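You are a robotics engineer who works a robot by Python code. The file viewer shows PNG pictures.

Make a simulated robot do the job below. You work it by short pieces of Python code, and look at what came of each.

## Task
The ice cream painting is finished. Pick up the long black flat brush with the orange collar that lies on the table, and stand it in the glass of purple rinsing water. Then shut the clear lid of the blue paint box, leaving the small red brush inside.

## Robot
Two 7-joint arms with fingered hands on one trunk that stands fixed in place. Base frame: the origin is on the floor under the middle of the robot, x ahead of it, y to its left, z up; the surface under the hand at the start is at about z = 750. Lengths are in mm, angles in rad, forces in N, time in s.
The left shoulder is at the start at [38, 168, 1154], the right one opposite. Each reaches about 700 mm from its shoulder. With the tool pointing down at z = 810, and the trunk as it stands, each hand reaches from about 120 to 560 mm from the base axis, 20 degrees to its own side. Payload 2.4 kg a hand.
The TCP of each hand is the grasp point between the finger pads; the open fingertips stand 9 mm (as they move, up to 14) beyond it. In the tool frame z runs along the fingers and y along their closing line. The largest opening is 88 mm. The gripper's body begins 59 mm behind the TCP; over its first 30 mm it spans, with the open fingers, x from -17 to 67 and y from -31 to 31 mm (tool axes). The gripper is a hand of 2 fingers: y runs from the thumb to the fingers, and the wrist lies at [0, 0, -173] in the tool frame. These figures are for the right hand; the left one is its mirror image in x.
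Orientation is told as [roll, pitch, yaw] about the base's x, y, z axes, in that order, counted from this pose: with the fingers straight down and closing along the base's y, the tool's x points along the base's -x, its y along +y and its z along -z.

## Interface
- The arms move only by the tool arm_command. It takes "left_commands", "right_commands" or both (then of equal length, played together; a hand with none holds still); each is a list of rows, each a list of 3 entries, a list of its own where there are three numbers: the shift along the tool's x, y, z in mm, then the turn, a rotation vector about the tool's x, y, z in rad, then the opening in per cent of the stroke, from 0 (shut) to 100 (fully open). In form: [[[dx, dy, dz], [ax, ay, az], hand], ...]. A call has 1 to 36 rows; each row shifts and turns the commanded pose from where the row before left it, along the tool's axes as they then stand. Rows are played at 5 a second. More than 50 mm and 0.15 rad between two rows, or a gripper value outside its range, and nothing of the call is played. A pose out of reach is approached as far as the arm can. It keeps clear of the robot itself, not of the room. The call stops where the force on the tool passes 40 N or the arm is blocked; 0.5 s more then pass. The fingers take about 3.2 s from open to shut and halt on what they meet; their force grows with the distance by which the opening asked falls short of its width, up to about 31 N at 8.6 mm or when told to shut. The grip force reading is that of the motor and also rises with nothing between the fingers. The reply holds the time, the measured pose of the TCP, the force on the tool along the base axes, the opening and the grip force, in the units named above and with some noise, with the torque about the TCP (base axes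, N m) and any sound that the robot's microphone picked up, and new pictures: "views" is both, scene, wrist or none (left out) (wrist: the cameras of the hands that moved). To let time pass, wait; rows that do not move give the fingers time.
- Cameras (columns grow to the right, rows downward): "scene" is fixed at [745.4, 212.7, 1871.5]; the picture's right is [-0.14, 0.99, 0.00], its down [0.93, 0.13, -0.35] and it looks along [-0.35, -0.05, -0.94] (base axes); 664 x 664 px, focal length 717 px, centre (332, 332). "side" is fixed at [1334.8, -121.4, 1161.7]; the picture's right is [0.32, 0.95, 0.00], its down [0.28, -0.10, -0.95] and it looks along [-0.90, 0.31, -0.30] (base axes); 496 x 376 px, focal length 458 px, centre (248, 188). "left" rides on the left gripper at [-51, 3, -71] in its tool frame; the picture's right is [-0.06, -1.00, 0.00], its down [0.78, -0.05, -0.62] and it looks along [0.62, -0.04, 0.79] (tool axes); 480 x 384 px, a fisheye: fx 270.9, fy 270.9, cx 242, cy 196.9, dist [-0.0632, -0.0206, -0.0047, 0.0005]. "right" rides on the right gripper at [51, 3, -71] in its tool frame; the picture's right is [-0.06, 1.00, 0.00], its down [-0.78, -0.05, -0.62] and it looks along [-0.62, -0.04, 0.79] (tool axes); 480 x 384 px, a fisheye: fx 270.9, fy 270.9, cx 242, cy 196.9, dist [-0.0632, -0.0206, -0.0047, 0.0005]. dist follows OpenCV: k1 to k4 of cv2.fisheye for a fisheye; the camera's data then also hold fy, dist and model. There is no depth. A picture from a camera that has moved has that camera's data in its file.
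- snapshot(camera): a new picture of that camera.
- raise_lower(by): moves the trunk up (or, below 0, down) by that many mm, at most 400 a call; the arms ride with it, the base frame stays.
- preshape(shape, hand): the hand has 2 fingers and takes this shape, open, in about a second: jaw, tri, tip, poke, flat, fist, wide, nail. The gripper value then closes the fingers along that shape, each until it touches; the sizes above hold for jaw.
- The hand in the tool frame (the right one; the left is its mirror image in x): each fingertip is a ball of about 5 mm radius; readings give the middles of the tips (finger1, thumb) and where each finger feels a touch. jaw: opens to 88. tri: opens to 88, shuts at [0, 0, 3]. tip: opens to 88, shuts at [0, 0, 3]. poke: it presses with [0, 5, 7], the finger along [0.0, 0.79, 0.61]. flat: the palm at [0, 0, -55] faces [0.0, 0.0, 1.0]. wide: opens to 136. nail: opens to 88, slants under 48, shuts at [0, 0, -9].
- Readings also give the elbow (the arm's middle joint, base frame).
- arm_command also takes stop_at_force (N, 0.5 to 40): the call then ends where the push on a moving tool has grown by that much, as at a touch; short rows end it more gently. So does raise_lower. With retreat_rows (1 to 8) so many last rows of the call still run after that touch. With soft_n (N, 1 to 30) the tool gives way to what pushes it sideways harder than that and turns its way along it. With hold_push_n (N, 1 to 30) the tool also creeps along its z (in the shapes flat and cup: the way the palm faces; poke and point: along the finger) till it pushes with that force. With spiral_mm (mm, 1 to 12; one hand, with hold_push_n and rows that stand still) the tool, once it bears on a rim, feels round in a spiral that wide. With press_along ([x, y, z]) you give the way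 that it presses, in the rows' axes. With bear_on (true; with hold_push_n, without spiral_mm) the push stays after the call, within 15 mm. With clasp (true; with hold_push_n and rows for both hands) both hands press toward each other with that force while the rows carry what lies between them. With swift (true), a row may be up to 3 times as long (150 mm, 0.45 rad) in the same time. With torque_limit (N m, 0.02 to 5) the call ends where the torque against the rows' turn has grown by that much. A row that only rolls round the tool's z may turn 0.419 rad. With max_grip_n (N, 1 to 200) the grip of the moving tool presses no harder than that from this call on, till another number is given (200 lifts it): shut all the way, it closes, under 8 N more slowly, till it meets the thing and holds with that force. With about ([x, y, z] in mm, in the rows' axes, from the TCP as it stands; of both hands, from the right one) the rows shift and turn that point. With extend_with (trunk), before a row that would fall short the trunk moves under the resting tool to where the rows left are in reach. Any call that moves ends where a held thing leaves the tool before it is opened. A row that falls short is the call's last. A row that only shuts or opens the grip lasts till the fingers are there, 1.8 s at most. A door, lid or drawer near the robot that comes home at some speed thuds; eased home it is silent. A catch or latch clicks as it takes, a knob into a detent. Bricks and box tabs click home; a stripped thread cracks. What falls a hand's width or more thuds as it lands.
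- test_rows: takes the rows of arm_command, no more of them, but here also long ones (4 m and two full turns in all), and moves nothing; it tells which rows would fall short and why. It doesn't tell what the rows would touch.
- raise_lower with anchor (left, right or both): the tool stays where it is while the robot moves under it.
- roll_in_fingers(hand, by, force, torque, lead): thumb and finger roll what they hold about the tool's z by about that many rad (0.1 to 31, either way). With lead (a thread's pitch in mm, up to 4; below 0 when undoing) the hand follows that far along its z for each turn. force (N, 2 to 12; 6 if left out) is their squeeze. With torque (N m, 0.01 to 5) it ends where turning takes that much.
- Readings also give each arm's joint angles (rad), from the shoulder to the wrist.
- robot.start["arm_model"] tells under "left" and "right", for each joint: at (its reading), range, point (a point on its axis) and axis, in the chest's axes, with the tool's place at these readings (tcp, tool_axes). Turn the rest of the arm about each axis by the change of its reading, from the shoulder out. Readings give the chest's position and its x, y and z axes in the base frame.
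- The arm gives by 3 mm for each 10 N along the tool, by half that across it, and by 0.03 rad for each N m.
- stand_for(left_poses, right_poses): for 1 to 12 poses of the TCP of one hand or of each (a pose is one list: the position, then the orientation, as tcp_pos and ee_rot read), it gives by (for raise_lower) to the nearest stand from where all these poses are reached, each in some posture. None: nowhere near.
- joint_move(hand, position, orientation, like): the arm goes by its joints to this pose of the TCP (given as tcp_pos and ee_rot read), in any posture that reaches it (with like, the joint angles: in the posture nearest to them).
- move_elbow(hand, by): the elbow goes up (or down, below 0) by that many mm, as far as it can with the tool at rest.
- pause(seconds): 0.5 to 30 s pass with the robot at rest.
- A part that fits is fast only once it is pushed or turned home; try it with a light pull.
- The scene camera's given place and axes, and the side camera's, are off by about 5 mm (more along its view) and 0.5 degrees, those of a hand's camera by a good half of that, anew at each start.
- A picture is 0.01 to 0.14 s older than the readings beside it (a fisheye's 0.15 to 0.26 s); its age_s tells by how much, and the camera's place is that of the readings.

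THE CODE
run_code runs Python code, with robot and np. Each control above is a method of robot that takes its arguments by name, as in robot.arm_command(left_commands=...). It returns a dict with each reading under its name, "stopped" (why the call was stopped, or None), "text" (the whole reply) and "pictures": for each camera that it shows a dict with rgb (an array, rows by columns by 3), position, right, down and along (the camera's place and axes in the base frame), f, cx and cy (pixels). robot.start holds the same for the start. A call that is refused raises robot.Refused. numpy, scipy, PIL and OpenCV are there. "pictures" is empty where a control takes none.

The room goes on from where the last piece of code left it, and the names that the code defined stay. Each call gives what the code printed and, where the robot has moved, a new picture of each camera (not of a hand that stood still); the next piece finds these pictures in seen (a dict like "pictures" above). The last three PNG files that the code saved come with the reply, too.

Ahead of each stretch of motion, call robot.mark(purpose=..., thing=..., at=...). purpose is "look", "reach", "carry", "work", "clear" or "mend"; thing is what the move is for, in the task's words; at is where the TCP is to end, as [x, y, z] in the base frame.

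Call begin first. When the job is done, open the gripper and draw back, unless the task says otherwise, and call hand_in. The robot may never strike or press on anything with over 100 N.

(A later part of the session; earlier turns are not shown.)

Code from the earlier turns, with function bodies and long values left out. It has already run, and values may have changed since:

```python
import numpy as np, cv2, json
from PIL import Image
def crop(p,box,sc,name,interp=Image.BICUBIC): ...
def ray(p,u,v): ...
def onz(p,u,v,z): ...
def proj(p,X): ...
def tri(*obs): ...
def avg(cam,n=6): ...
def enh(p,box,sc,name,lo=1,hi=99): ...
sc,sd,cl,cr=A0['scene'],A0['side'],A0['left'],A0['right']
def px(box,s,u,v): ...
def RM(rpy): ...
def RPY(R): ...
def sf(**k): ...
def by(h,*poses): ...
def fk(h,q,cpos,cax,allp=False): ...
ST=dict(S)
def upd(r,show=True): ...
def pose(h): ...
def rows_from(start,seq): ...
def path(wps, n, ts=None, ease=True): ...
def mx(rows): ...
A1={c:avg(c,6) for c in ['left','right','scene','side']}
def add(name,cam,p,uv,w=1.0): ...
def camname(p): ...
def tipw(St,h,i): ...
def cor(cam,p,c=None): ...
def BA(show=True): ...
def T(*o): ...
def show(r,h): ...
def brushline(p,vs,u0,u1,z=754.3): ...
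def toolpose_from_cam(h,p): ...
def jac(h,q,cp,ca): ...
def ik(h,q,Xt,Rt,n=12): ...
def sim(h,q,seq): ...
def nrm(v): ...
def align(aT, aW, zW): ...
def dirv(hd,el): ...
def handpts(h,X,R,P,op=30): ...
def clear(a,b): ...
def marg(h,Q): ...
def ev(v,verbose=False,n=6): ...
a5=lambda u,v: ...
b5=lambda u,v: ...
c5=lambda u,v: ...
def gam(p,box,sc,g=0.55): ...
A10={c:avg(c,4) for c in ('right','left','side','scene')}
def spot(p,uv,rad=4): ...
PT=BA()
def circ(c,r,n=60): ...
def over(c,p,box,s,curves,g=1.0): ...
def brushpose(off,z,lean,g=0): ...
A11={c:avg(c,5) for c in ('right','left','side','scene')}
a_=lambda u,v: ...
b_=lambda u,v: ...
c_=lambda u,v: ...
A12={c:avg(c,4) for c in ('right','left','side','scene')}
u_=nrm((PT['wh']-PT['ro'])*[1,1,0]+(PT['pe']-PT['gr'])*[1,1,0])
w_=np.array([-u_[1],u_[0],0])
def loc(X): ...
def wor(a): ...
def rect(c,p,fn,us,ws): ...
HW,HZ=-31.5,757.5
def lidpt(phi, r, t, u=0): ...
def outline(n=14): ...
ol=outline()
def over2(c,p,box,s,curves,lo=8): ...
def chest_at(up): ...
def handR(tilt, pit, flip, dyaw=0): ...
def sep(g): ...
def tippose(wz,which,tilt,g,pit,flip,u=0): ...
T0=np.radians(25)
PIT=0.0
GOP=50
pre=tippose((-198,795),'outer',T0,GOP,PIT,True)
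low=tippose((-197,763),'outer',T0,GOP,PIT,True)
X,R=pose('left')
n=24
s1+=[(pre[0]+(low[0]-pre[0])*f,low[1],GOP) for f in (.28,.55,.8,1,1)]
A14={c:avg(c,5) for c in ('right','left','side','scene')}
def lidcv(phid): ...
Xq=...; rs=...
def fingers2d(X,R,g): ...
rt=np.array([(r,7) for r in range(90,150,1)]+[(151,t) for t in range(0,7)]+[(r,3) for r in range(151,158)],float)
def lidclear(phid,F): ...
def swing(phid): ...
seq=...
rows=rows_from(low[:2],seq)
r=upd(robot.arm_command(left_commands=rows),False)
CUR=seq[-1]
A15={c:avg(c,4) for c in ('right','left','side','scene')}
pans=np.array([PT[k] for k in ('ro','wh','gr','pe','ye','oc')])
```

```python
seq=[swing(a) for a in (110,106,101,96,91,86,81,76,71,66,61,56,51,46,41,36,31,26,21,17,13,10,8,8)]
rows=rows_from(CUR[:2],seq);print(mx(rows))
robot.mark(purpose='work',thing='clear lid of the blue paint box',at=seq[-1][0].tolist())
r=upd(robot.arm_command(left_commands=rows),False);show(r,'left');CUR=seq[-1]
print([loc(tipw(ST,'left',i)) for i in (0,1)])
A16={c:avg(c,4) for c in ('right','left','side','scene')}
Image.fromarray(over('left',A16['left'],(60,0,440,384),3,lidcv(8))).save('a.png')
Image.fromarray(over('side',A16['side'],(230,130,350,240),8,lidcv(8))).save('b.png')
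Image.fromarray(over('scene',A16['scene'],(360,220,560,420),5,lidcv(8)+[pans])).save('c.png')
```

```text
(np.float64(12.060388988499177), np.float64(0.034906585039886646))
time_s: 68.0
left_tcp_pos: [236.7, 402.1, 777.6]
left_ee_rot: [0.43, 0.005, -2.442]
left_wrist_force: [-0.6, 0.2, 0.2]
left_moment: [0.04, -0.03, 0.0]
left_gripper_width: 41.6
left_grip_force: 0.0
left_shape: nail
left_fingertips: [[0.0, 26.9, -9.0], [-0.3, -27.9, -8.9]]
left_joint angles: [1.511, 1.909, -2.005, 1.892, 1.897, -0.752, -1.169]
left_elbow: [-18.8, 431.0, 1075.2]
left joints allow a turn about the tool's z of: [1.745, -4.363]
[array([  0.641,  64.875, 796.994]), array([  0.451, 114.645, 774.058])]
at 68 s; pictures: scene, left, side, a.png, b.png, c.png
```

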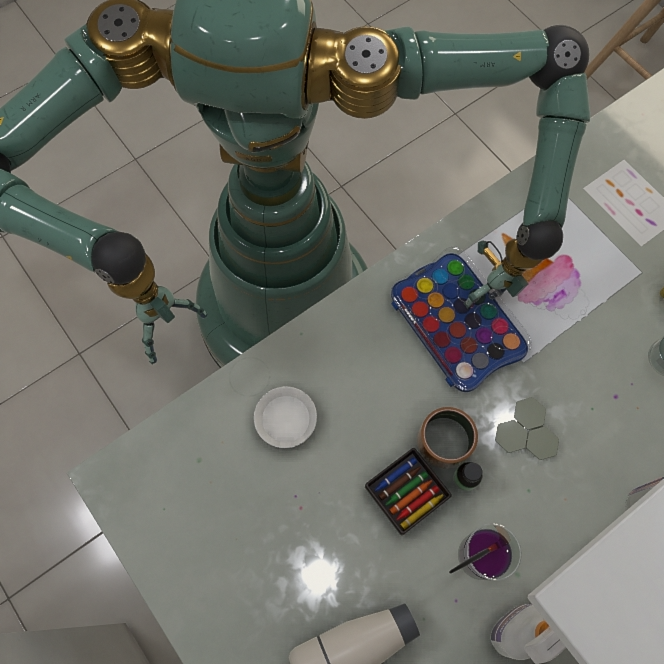

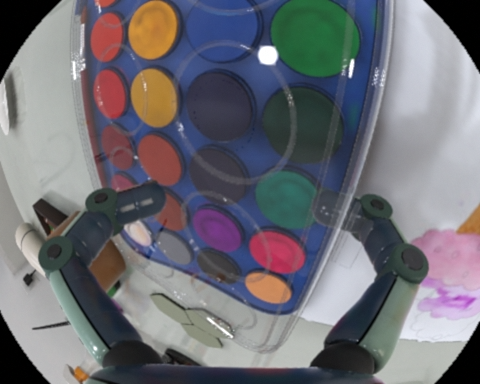

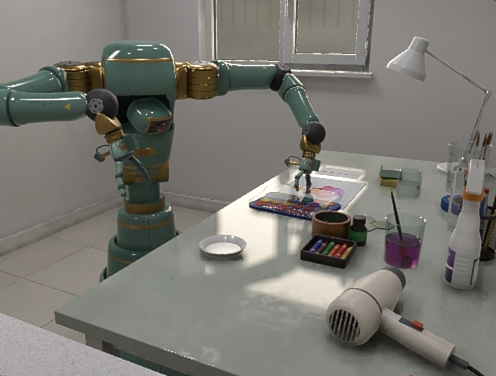

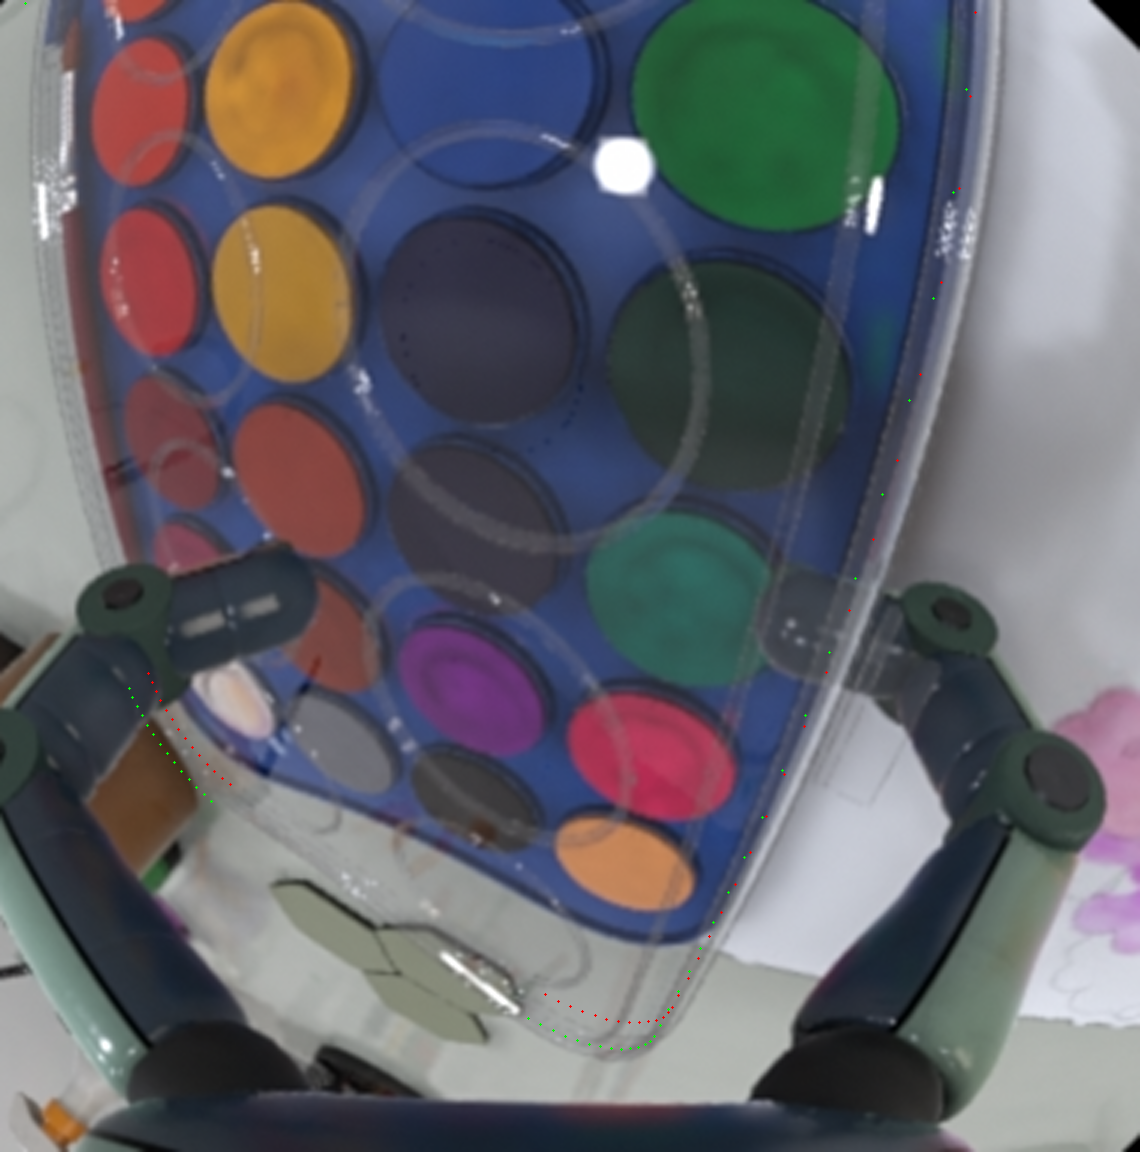

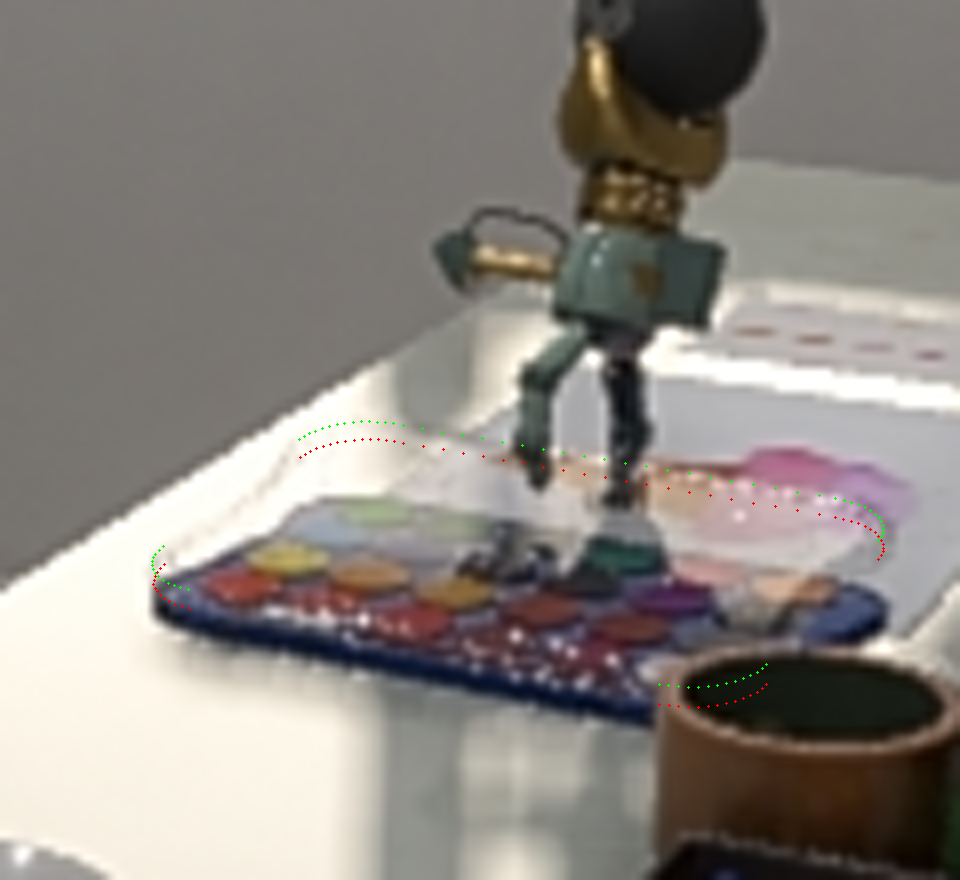

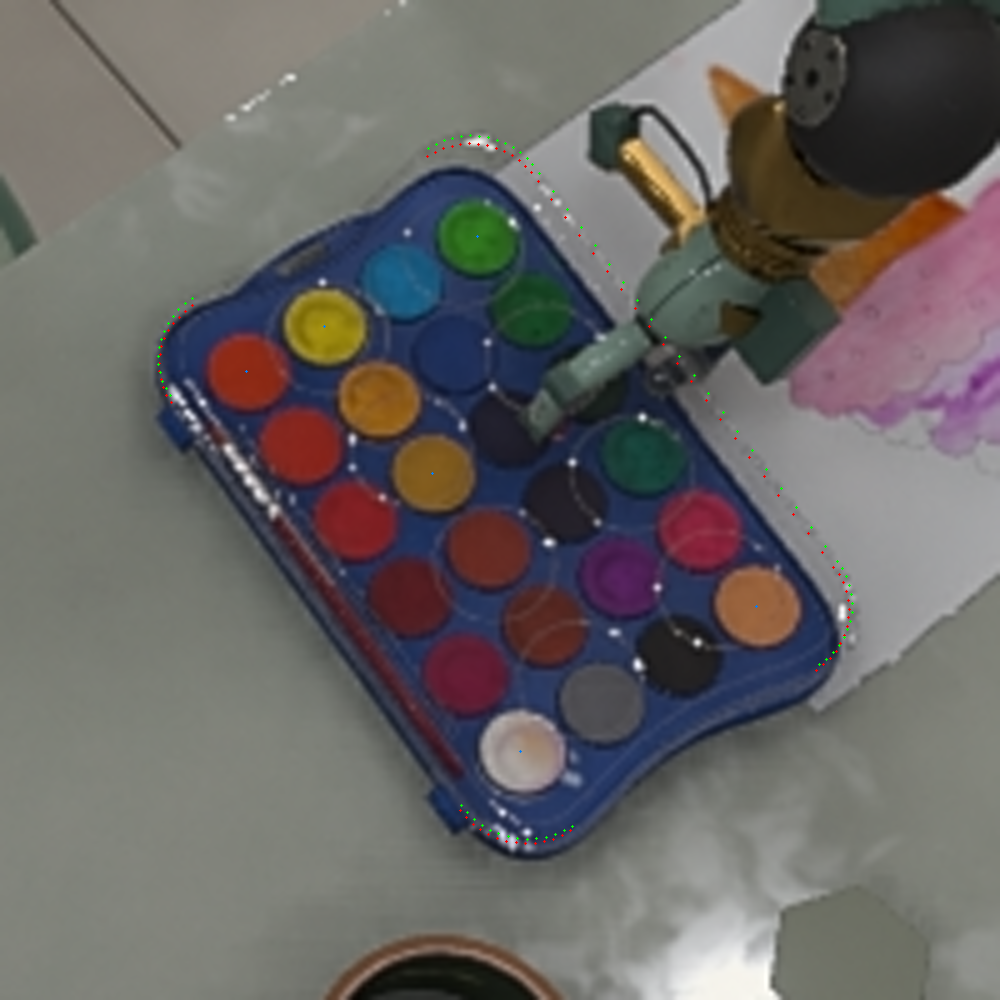

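```python
TN=np.radians(-25);TP=np.radians(10)
seq=[tippose(p_,'inner',TN,GOP,0,True) for p_ in ((119,771),(123,767),(126,763.5),(129,762),(133,762),(137,762.5))]
PP=tippose((109,778),'outer',TP,GOP,0,True)
seq+=path([seq[-1],PP],6)+[PP]
for s_ in seq: F=fingers2d(*s_);print(F[0][0].round(),F[1][0].round(),end=' | ')
rows=rows_from(CUR[:2],seq);print(mx(rows))
robot.mark(purpose='work',thing='clear lid of the blue paint box',at=seq[-1][0].tolist())
r=upd(robot.arm_command(left_commands=rows),False);show(r,'left');CUR=seq[-1]
print([loc(tipw(ST,'left',i)) for i in (0,1)])
A17={c:avg(c,4) for c in ('right','left','side','scene')}
Image.fromarray(over('left',A17['left'],(60,0,440,384),3,lidcv(0))).save('a.png')
Image.fromarray(over('side',A17['side'],(230,130,350,240),8,lidcv(0))).save('b.png')
Image.fromarray(over('scene',A17['scene'],(360,220,560,420),5,lidcv(0)+[pans])).save('c.png')
```

```text
[ 69. 794.] [119. 771.] | [ 73. 790.] [123. 767.] | [ 76. 787.] [126. 764.] | [ 79. 785.] [129. 762.] | [ 83. 785.] [133. 762.] | [ 87. 786.] [137. 762.] | [ 89. 785.] [141. 766.] | [ 93. 784.] [146. 770.] | [ 97. 782.] [151. 775.] | [102. 781.] [157. 780.] | [106. 779.] [161. 785.] | [109. 778.] [163. 788.] | [109. 778.] [163. 788.] | (np.float64(6.548471019838431), np.float64(0.12443551148478098))
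time_s: 70.8
left_tcp_pos: [201.8, 444.2, 774.1]
left_ee_rot: [-0.175, 0.006, -2.445]
left_wrist_force: [0.3, -0.1, 0.3]
left_moment: [-0.01, 0.01, -0.02]
left_gripper_width: 41.6
left_grip_force: 0.1
left_shape: nail
left_fingertips: [[0.0, 26.9, -9.0], [-0.3, -27.9, -8.9]]
left_joint angles: [1.304, 1.812, -1.789, 1.988, 1.274, -1.138, -0.597]
left_elbow: [10.1, 438.2, 1082.8]
left joints allow a turn about the tool's z of: [2.443, -3.665]
heard: click
[array([  1.031, 112.202, 778.279]), array([  0.832, 166.183, 787.72 ])]
at 71 s; pictures: scene, left, side, a.png, b.png, c.png
```

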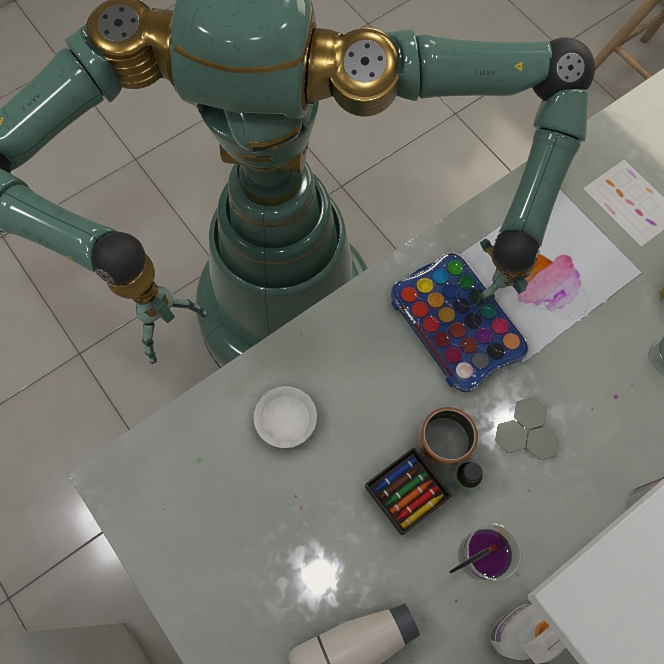

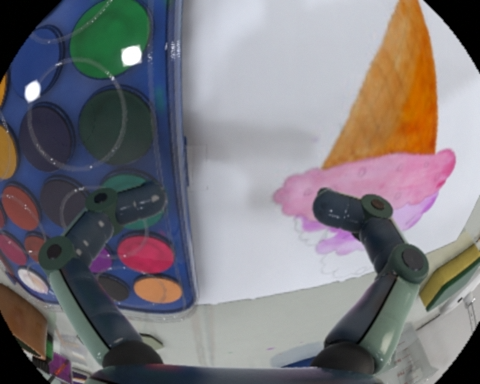

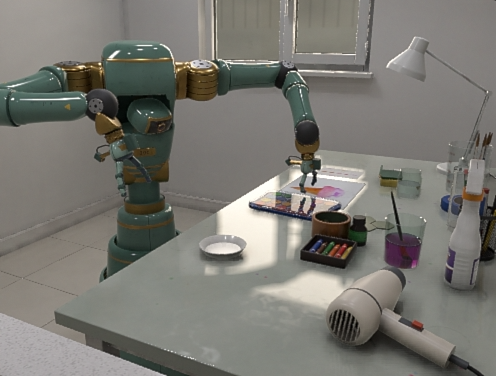

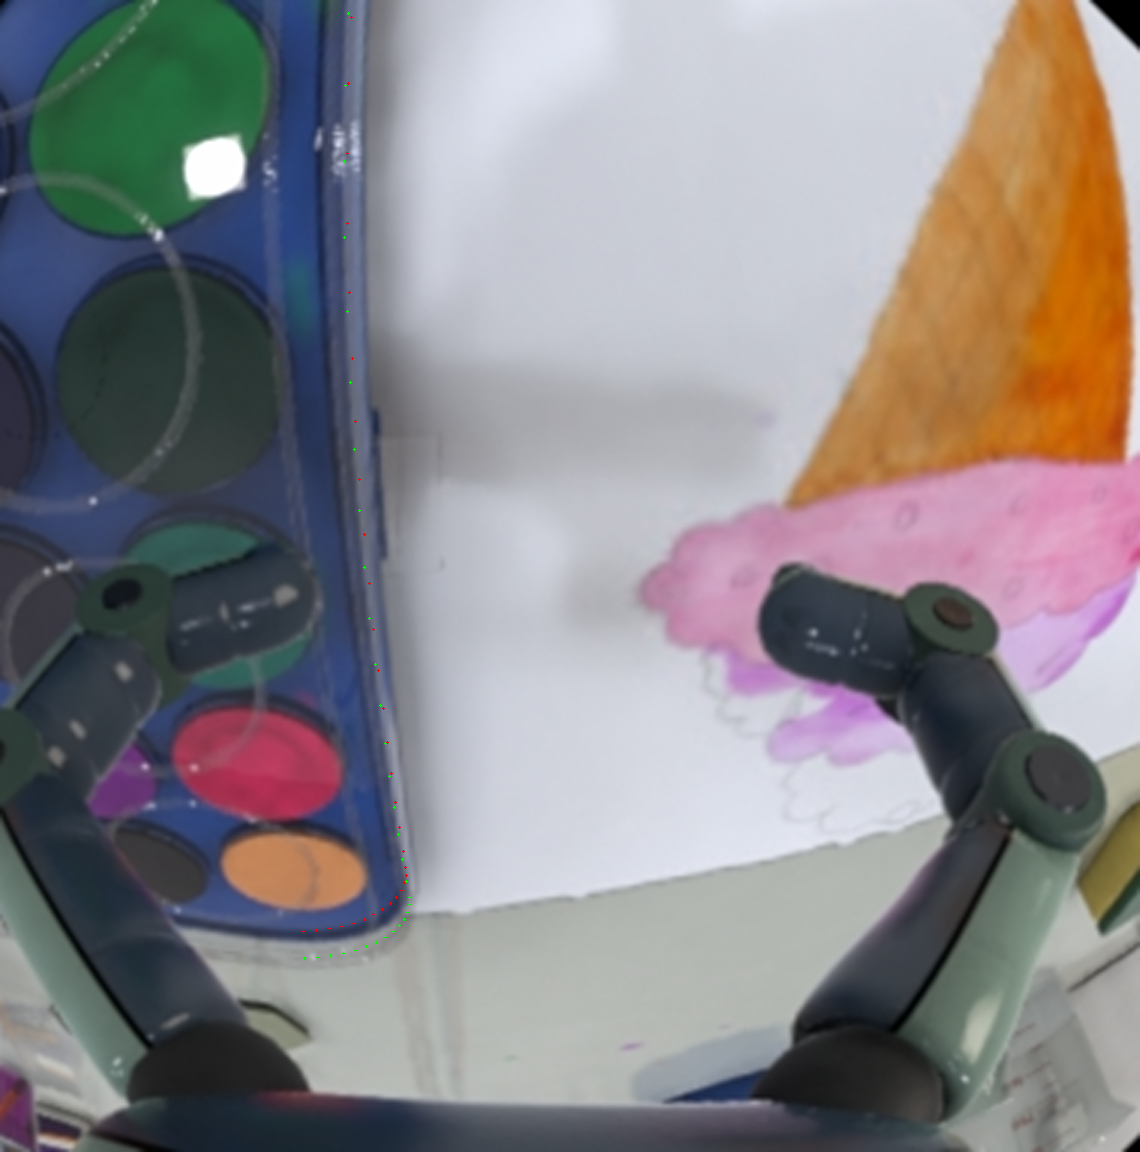

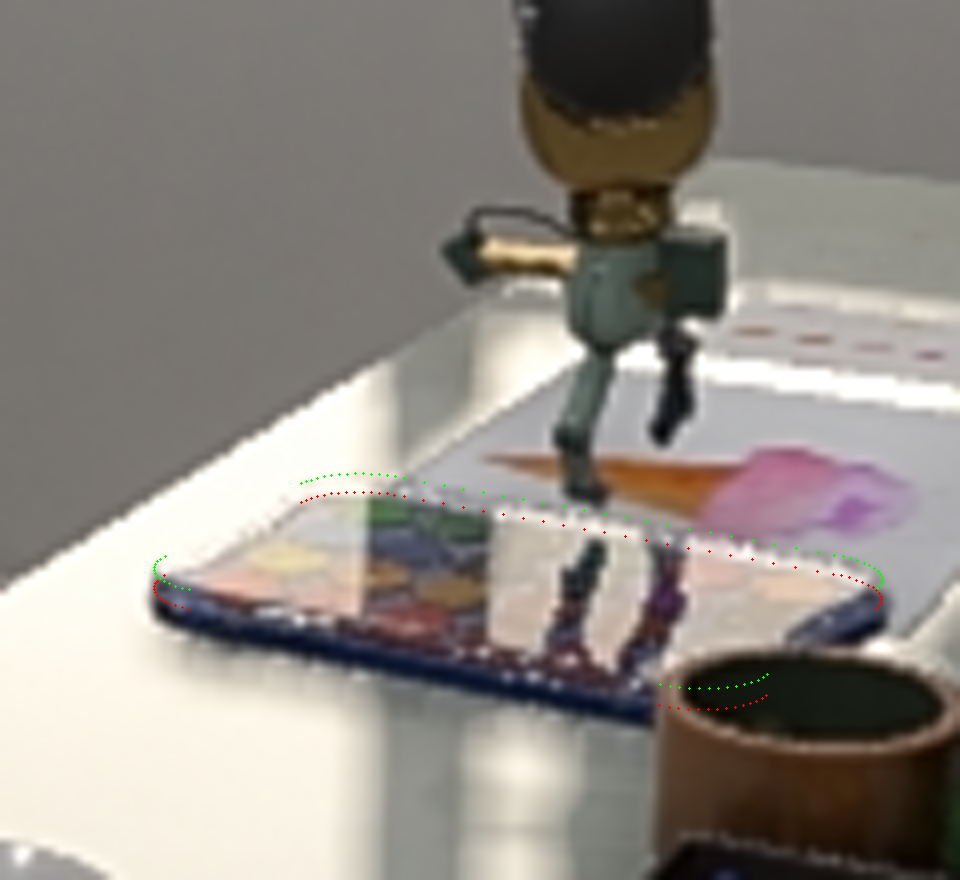

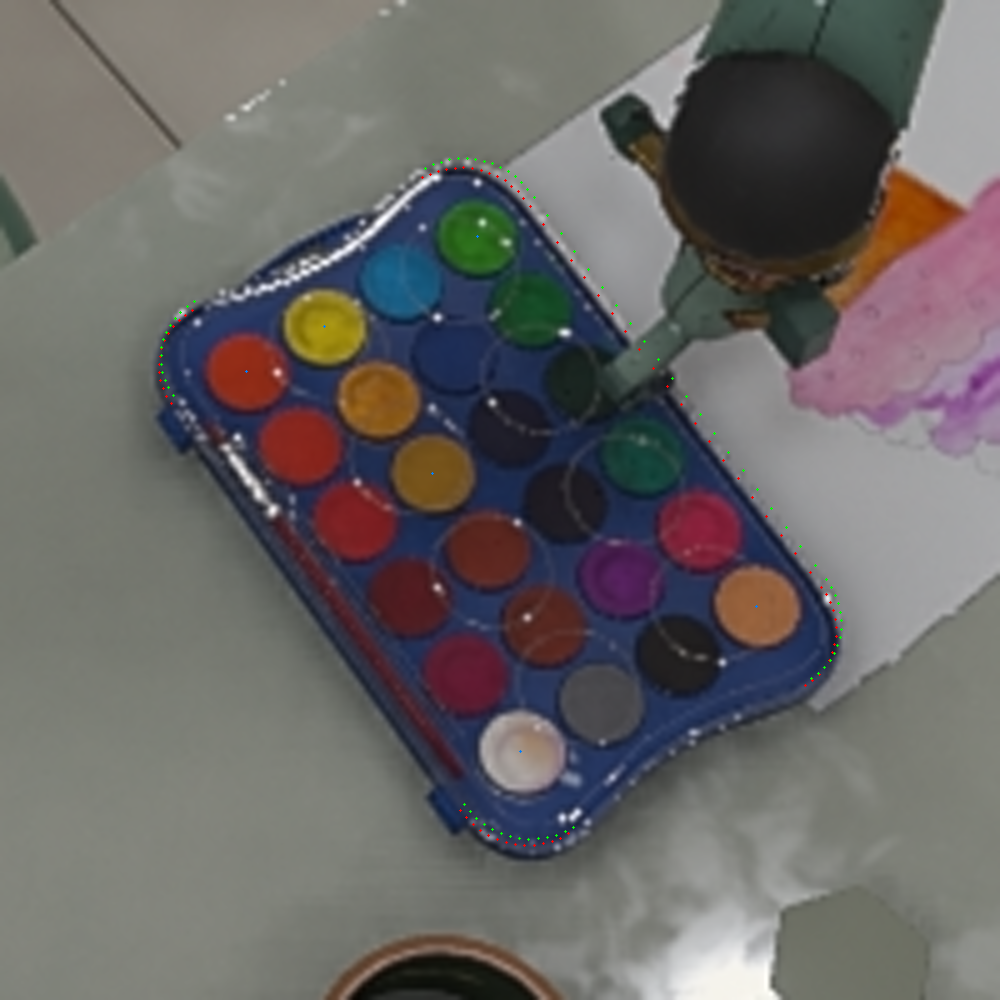

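```python
seq=[(CUR[0]-[0,0,d],CUR[1],GOP) for d in (2.5,4.5,6,7,8,9,10,11,12,13,14,15,16)]
robot.mark(purpose='work',thing='clear lid of the blue paint box',at=(CUR[0]-[0,0,10]).tolist())
r=upd(robot.arm_command(left_commands=rows_from(CUR[:2],seq),stop_at_force=7),False);show(r,'left')
print([loc(tipw(ST,'left',i)) for i in (0,1)])
X,R=pose('left')
if 'left_touch' in r: print(r['left_touch'])
A18={c:avg(c,4) for c in ('left','side','scene')}
Image.fromarray(over('left',A18['left'],(60,0,440,384),3,lidcv(0))).save('a.png')
Image.fromarray(np.vstack([gam(A['side'],(240,175,350,225),10,1) for A in (A17,A18)])).save('b.png')
Image.fromarray(np.hstack([gam(A['scene'],(380,240,540,400),5,1) for A in (A17,A18)])).save('c.png')
```

```text
time_s: 72.8
left_tcp_pos: [202.1, 443.2, 766.8]
left_ee_rot: [-0.172, 0.004, -2.444]
left_wrist_force: [-0.1, 0.9, 5.7]
left_moment: [-0.08, -0.11, 0.01]
left_gripper_width: 41.3
left_grip_force: 0.0
left_shape: nail
left_fingertips: [[-0.6, 26.5, -8.7], [-0.3, -27.9, -8.9]]
left_touch: [[-1.5, 24.2, -3.9], -]
left_joint angles: [1.292, 1.796, -1.803, 1.972, 1.269, -1.11, -0.59]
left_elbow: [13.5, 439.1, 1082.4]
left joints allow a turn about the tool's z of: [2.443, -3.491]
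stopped in row 8 (left hand): the force on the tool changed by as much as was asked; the commanded pose now lies on the row's line, as far along as the tool got
[array([  0.055, 111.703, 770.834]), array([  0.419, 165.265, 780.343])]
[[-1.5, 24.2, -3.9], None]
at 73 s; pictures: scene, left, side, a.png, b.png, c.png
```

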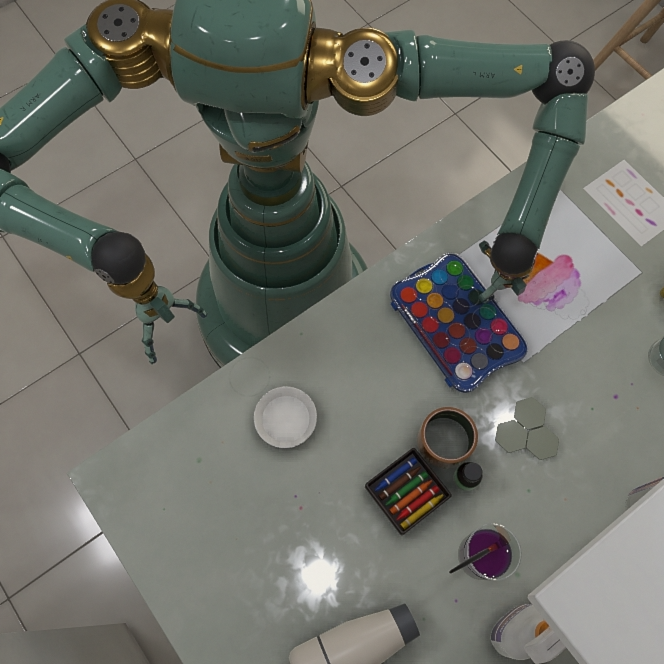

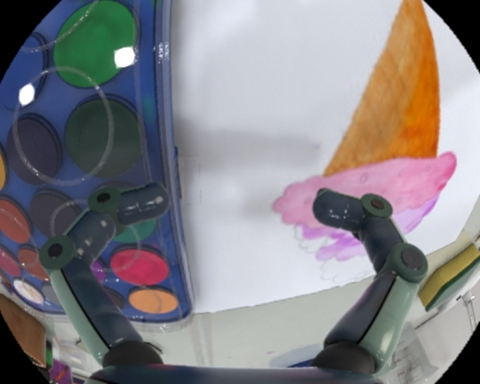

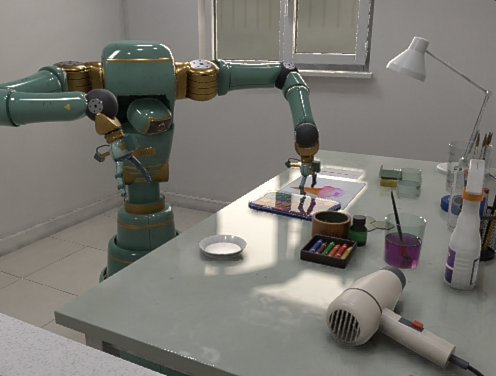

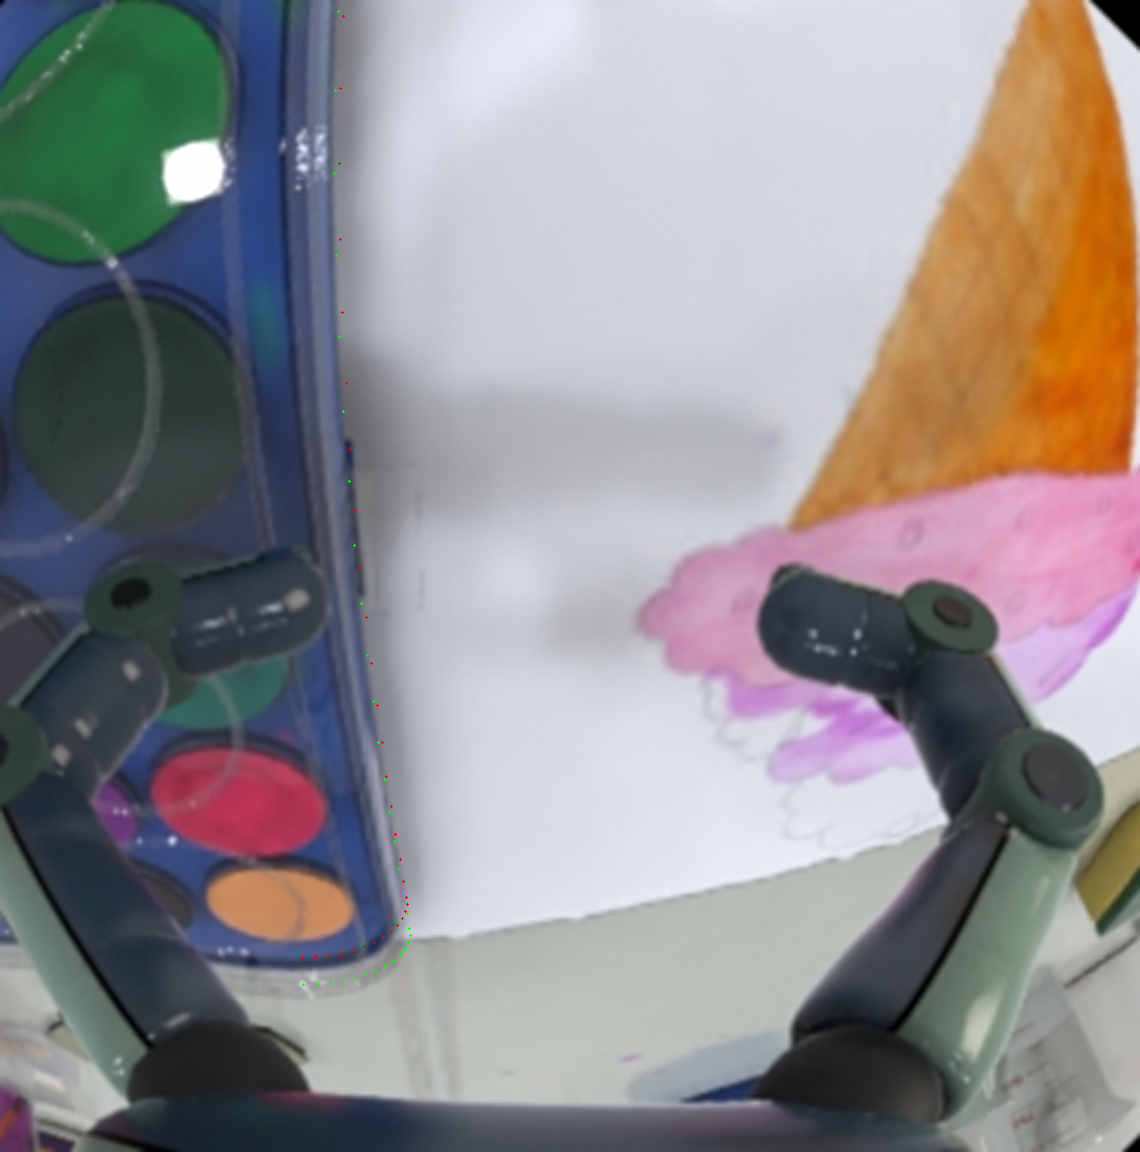

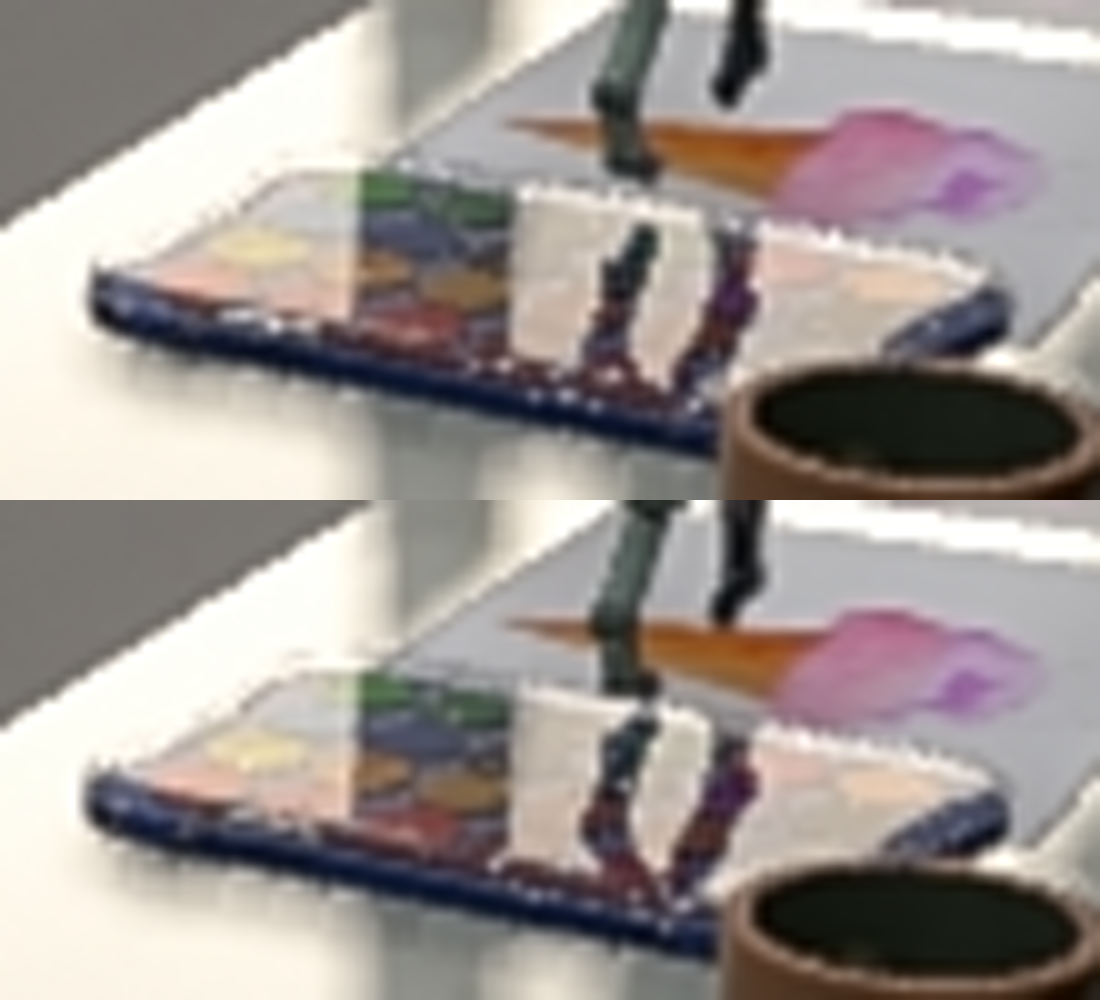

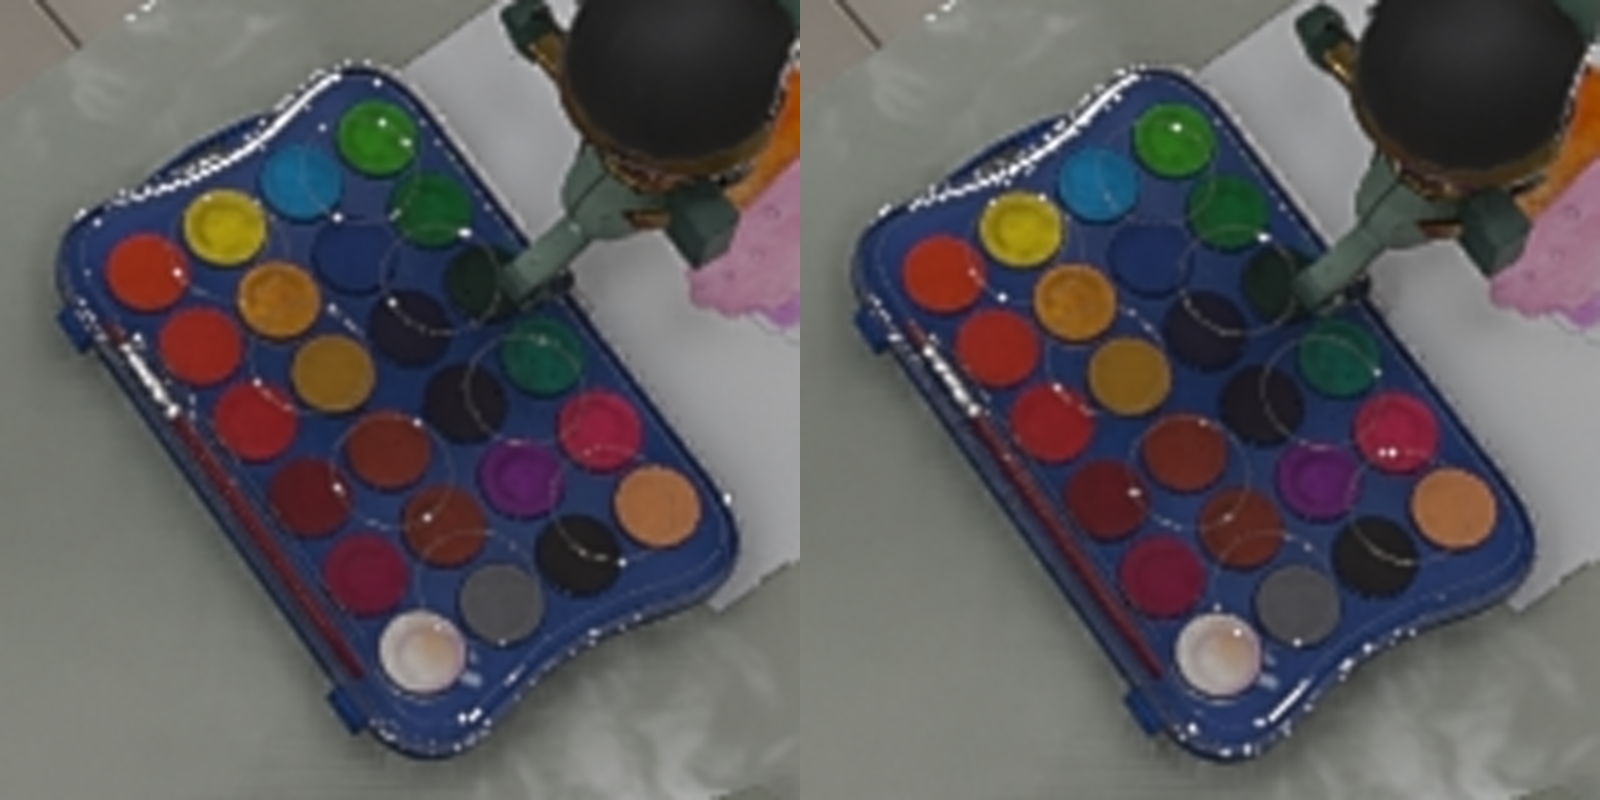

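```python
def blob(p,uv,rad=14):
    u,v=int(uv[0]),int(uv[1]);v0=max(0,v-rad);u0=max(0,u-rad);a=p['rgb'][v0:v+rad+1,u0:u+rad+1].min(2);m=a>0.93*a.max();yy,xx=np.nonzero(m);return (u0+xx.mean()+.5,v0+yy.mean()+.5)
RF=[]
for nm,c,p,uv in [('A15','left',A15['left'],(157,51)),('A15b','left',A15['left'],(53,80)),('A0','left',cl,(234,168)),('A0b','left',cl,(404,41)),('A10','left',A10['left'],(105,109)),('A10b','left',A10['left'],(27,193)),('A11','left',A11['left'],(439,248)),('A12','left',A12['left'],(468,221)),('A12b','left',A12['left'],(396,318)),('r0','right',cr,(261,59)),('r0b','right',cr,(189,137)),('sc','scene',sc,(320,574))]:
    q=cor(c,p);uv=blob(p,uv);o,d=ray(q,*uv);Pq=onz(q,*uv,750.6);d=d*[1,1,-1];RF.append((nm,Pq,d));print(nm,Pq.round(),d,(Pq+d*(2600-750)/d[2]).round())
LF=[]
for nm,p,uv,z in [('A16',A16['left'],(267,55),783),('A17',A17['left'],(131,55),766),('A17b',A17['left'],(33,90),766),('A18',A18['left'],(124,57),766),('A18b',A18['left'],(27,94),766)]:
    q=cor('left',p);uv=blob(p,uv);o,d=ray(q,*uv);Pq=onz(q,*uv,z);LF.append((nm,Pq,d));d=d*[1,1,-1];print(nm,Pq.round(),d,(Pq+d*(2600-750)/d[2]).round())
```

```text
A15 [344. 227. 751.] [ 0.167 -0.025  0.986] [ 657.  180. 2601.]
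A15b [407. 162. 751.] [ 0.421 -0.308  0.853] [1319. -505. 2601.]
A0 [100. 327. 751.] [-0.53  -0.011  0.848] [-1056.   304.  2601.]
A0b [384.  54. 751.] [ 0.062 -0.564  0.824] [  524. -1212.  2601.]
A10 [592. 175. 751.] [ 0.361 -0.331  0.872] [1358. -527. 2601.]
A10b [508. 260. 751.] [ 0.078 -0.044  0.996] [ 654.  177. 2601.]
A11 [728. 231. 751.] [ 0.286 -0.369  0.884] [1327. -541. 2601.]
A12 [687. 279. 751.] [ 0.297 -0.378  0.877] [1314. -517. 2601.]
A12b [625. 341. 751.] [ 0.002 -0.093  0.996] [ 630.  169. 2601.]
r0 [362.  70. 751.] [0.155 0.053 0.986] [ 654.  169. 2601.]
r0b [480. -48. 751.] [ 0.411 -0.225  0.883] [1340. -520. 2601.]
sc [700. 202. 751.] [-0.034 -0.013  0.999] [ 637.  177. 2601.]
A16 [198. 379. 783.] [ 0.299 -0.157  0.941] [ 784.   70. 2633.]
A17 [191. 392. 766.] [ 0.22  -0.088  0.972] [ 609.  224. 2616.]
A17b [218. 365. 766.] [ 0.464 -0.358  0.81 ] [1278. -453. 2616.]
A18 [190. 391. 766.] [ 0.237 -0.112  0.965] [ 645.  176. 2616.]
A18b [216. 365. 766.] [ 0.48  -0.378  0.792] [1337. -519. 2616.]
at 73 s; pictures: none, as the robot has not moved
```

```python
X,R=pose('left')
robot.mark(purpose='clear',thing='clear lid of the blue paint box',at=(X+[0,0,16]).tolist())
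seq=[(X+[0,0,d],R,GOP) for d in (4,10,16,16,16)]
r=upd(robot.arm_command(left_commands=rows_from((X,R),seq)),False);show(r,'left')
A19={c:avg(c,4) for c in ('left','side','scene')}
def lidangle(p):
    q=cor('left',p);out=[]
    for L in (np.array([650,175,2601.]),np.array([1332,-522,2601.])):
        Lm=L*[1,1,-1]+[0,0,2*765];uv0=proj(q,Lm)[0];uv=blob(p,uv0,20);o,d=ray(q,*uv);Pq=onz(q,*uv,765)
        nn=nrm(nrm(L-Pq)-d);out.append((np.round(uv,1),loc(Pq).round(),round(np.degrees(-nn@w_),2),round(np.degrees(nn@u_),2)))
    return out
for A in (A17,A18,A19): print(lidangle(A['left']))
```

```text
time_s: 74.0
left_tcp_pos: [201.6, 443.7, 782.3]
left_ee_rot: [-0.177, 0.005, -2.445]
left_wrist_force: [0.9, -0.4, 0.0]
left_mean force: [-0.18, -0.25, 0.54]
left_moment: [0.03, -0.01, 0.0]
left_gripper_width: 43.7
left_grip_force: 0.0
left_shape: nail
left_fingertips: [[-0.4, 27.0, -8.3], [-0.3, -27.9, -8.9]]
left_joint angles: [1.3, 1.827, -1.763, 2.002, 1.286, -1.159, -0.607]
left_elbow: [4.5, 436.6, 1086.4]
left joints allow a turn about the tool's z of: [2.443, -3.665]
[(array([131.5,  55.8]), array([-41., 107., 765.]), np.float64(0.99), np.float64(-0.01)), (array([32.5, 91.4]), array([-38.,  68., 765.]), np.float64(0.99), np.float64(-0.13))]
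[(array([124.6,  57.2]), array([-42., 107., 765.]), np.float64(0.1), np.float64(0.07)), (array([26.6, 94.7]), array([-39.,  70., 765.]), np.float64(0.09), np.float64(-0.07))]
[(array([124.5,  57. ]), array([-40., 105., 765.]), np.float64(0.18), np.float64(0.02)), (array([27.2, 94.4]), array([-36.,  62., 765.]), np.float64(0.2), np.float64(-0.16))]
at 74 s; pictures: scene, left, side
```

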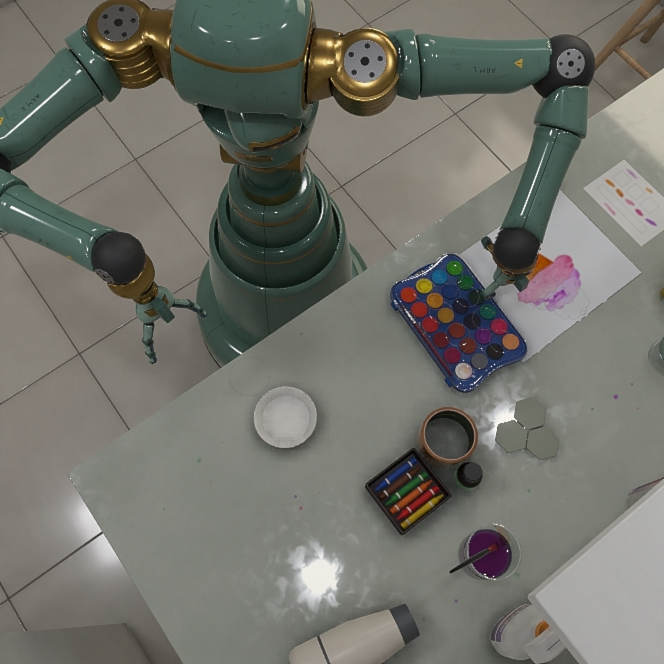

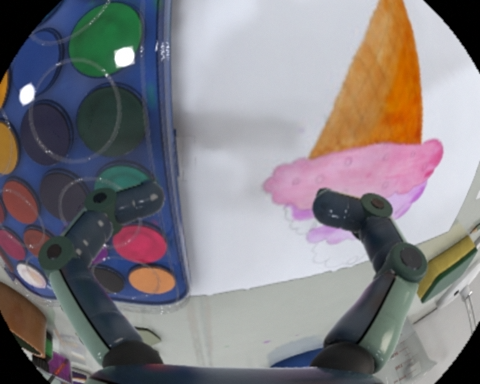

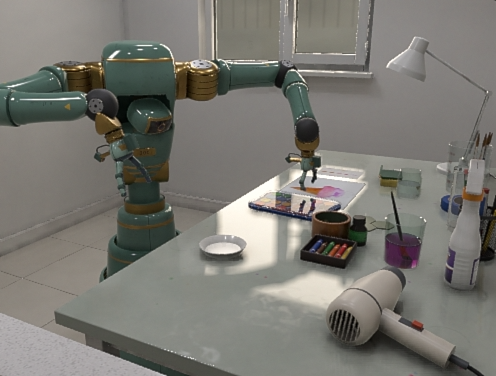

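```python
X,R=pose('left');XE=X+[15,15,100]
seq=path([(X,R,GOP),(XE,R,100)],8)+[(XE,R,100)]
rows=rows_from((X,R),seq);t=robot.test_rows(left_commands=rows);print(t['text'])
robot.mark(purpose='clear',thing='clear lid of the blue paint box',at=XE.tolist())
r=upd(robot.arm_command(left_commands=rows))
A20={c:avg(c,3) for c in ('left','side','scene')}
print(lidangle(A20['left']))
Image.fromarray(np.hstack([gam(p,(230,150,664,664),1.7,1) for p in (sc,A20['scene'])])).save('a.png')
Image.fromarray(np.vstack([gam(p,(180,150,496,310),3.5,1) for p in (sd,A20['side'])])).save('b.png')
```

```text
every row is in reach
left fingertips at the last pose, as now bent (base frame): [[235.0, 437.0, 884.0], [200.0, 478.0, 895.0]]
time_s: 76.2
left_tcp_pos: [217.5, 458.1, 882.0]
left_ee_rot: [-0.177, 0.005, -2.445]
left_wrist_force: [-0.2, -0.3, 0.9]
left_moment: [0.01, 0.0, 0.02]
left_gripper_width: 88.0
left_grip_force: 0.0
left_shape: nail
left_fingertips: [[0.7, 49.8, 3.4], [-0.9, -49.3, 2.8]]
left_joint angles: [1.377, 1.913, -1.44, 2.014, 1.468, -1.506, -0.754]
left_elbow: [-14.6, 430.2, 1098.0]
right_tcp_pos: [406.3, -51.1, 891.6]
right_ee_rot: [0.007, -0.4, 0.944]
right_wrist_force: [0.4, -0.3, -0.1]
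right_moment: [-0.02, 0.0, -0.01]
right_gripper_width: 85.4
right_grip_force: 0.1
right_shape: nail
right_fingertips: [[-0.1, 49.4, 2.5], [0.2, -49.8, 2.8]]
right_joint angles: [1.524, 0.763, -1.471, 2.014, 1.347, -1.225, -1.253]
right_elbow: [258.7, -335.0, 1044.1]
left joints allow a turn about the tool's z of: [2.269, -3.665]
trunk travel left (down, up): [-307.0, 543.0]
chest position: [31.6, 2.0, 1077.0]
chest axes: [[0.9936, -0.0001, -0.113], [0.0, 1.0, -0.001], [0.113, 0.001, 0.9936]]
[(array([127.5,  52.6]), array([-11.,  85., 765.]), np.float64(0.22), np.float64(0.04)), (array([32.3, 88.2]), array([ -4.,  -3., 765.]), np.float64(0.26), np.float64(-0.11))]
at 76 s; pictures: scene, left, side, a.png, b.png
```

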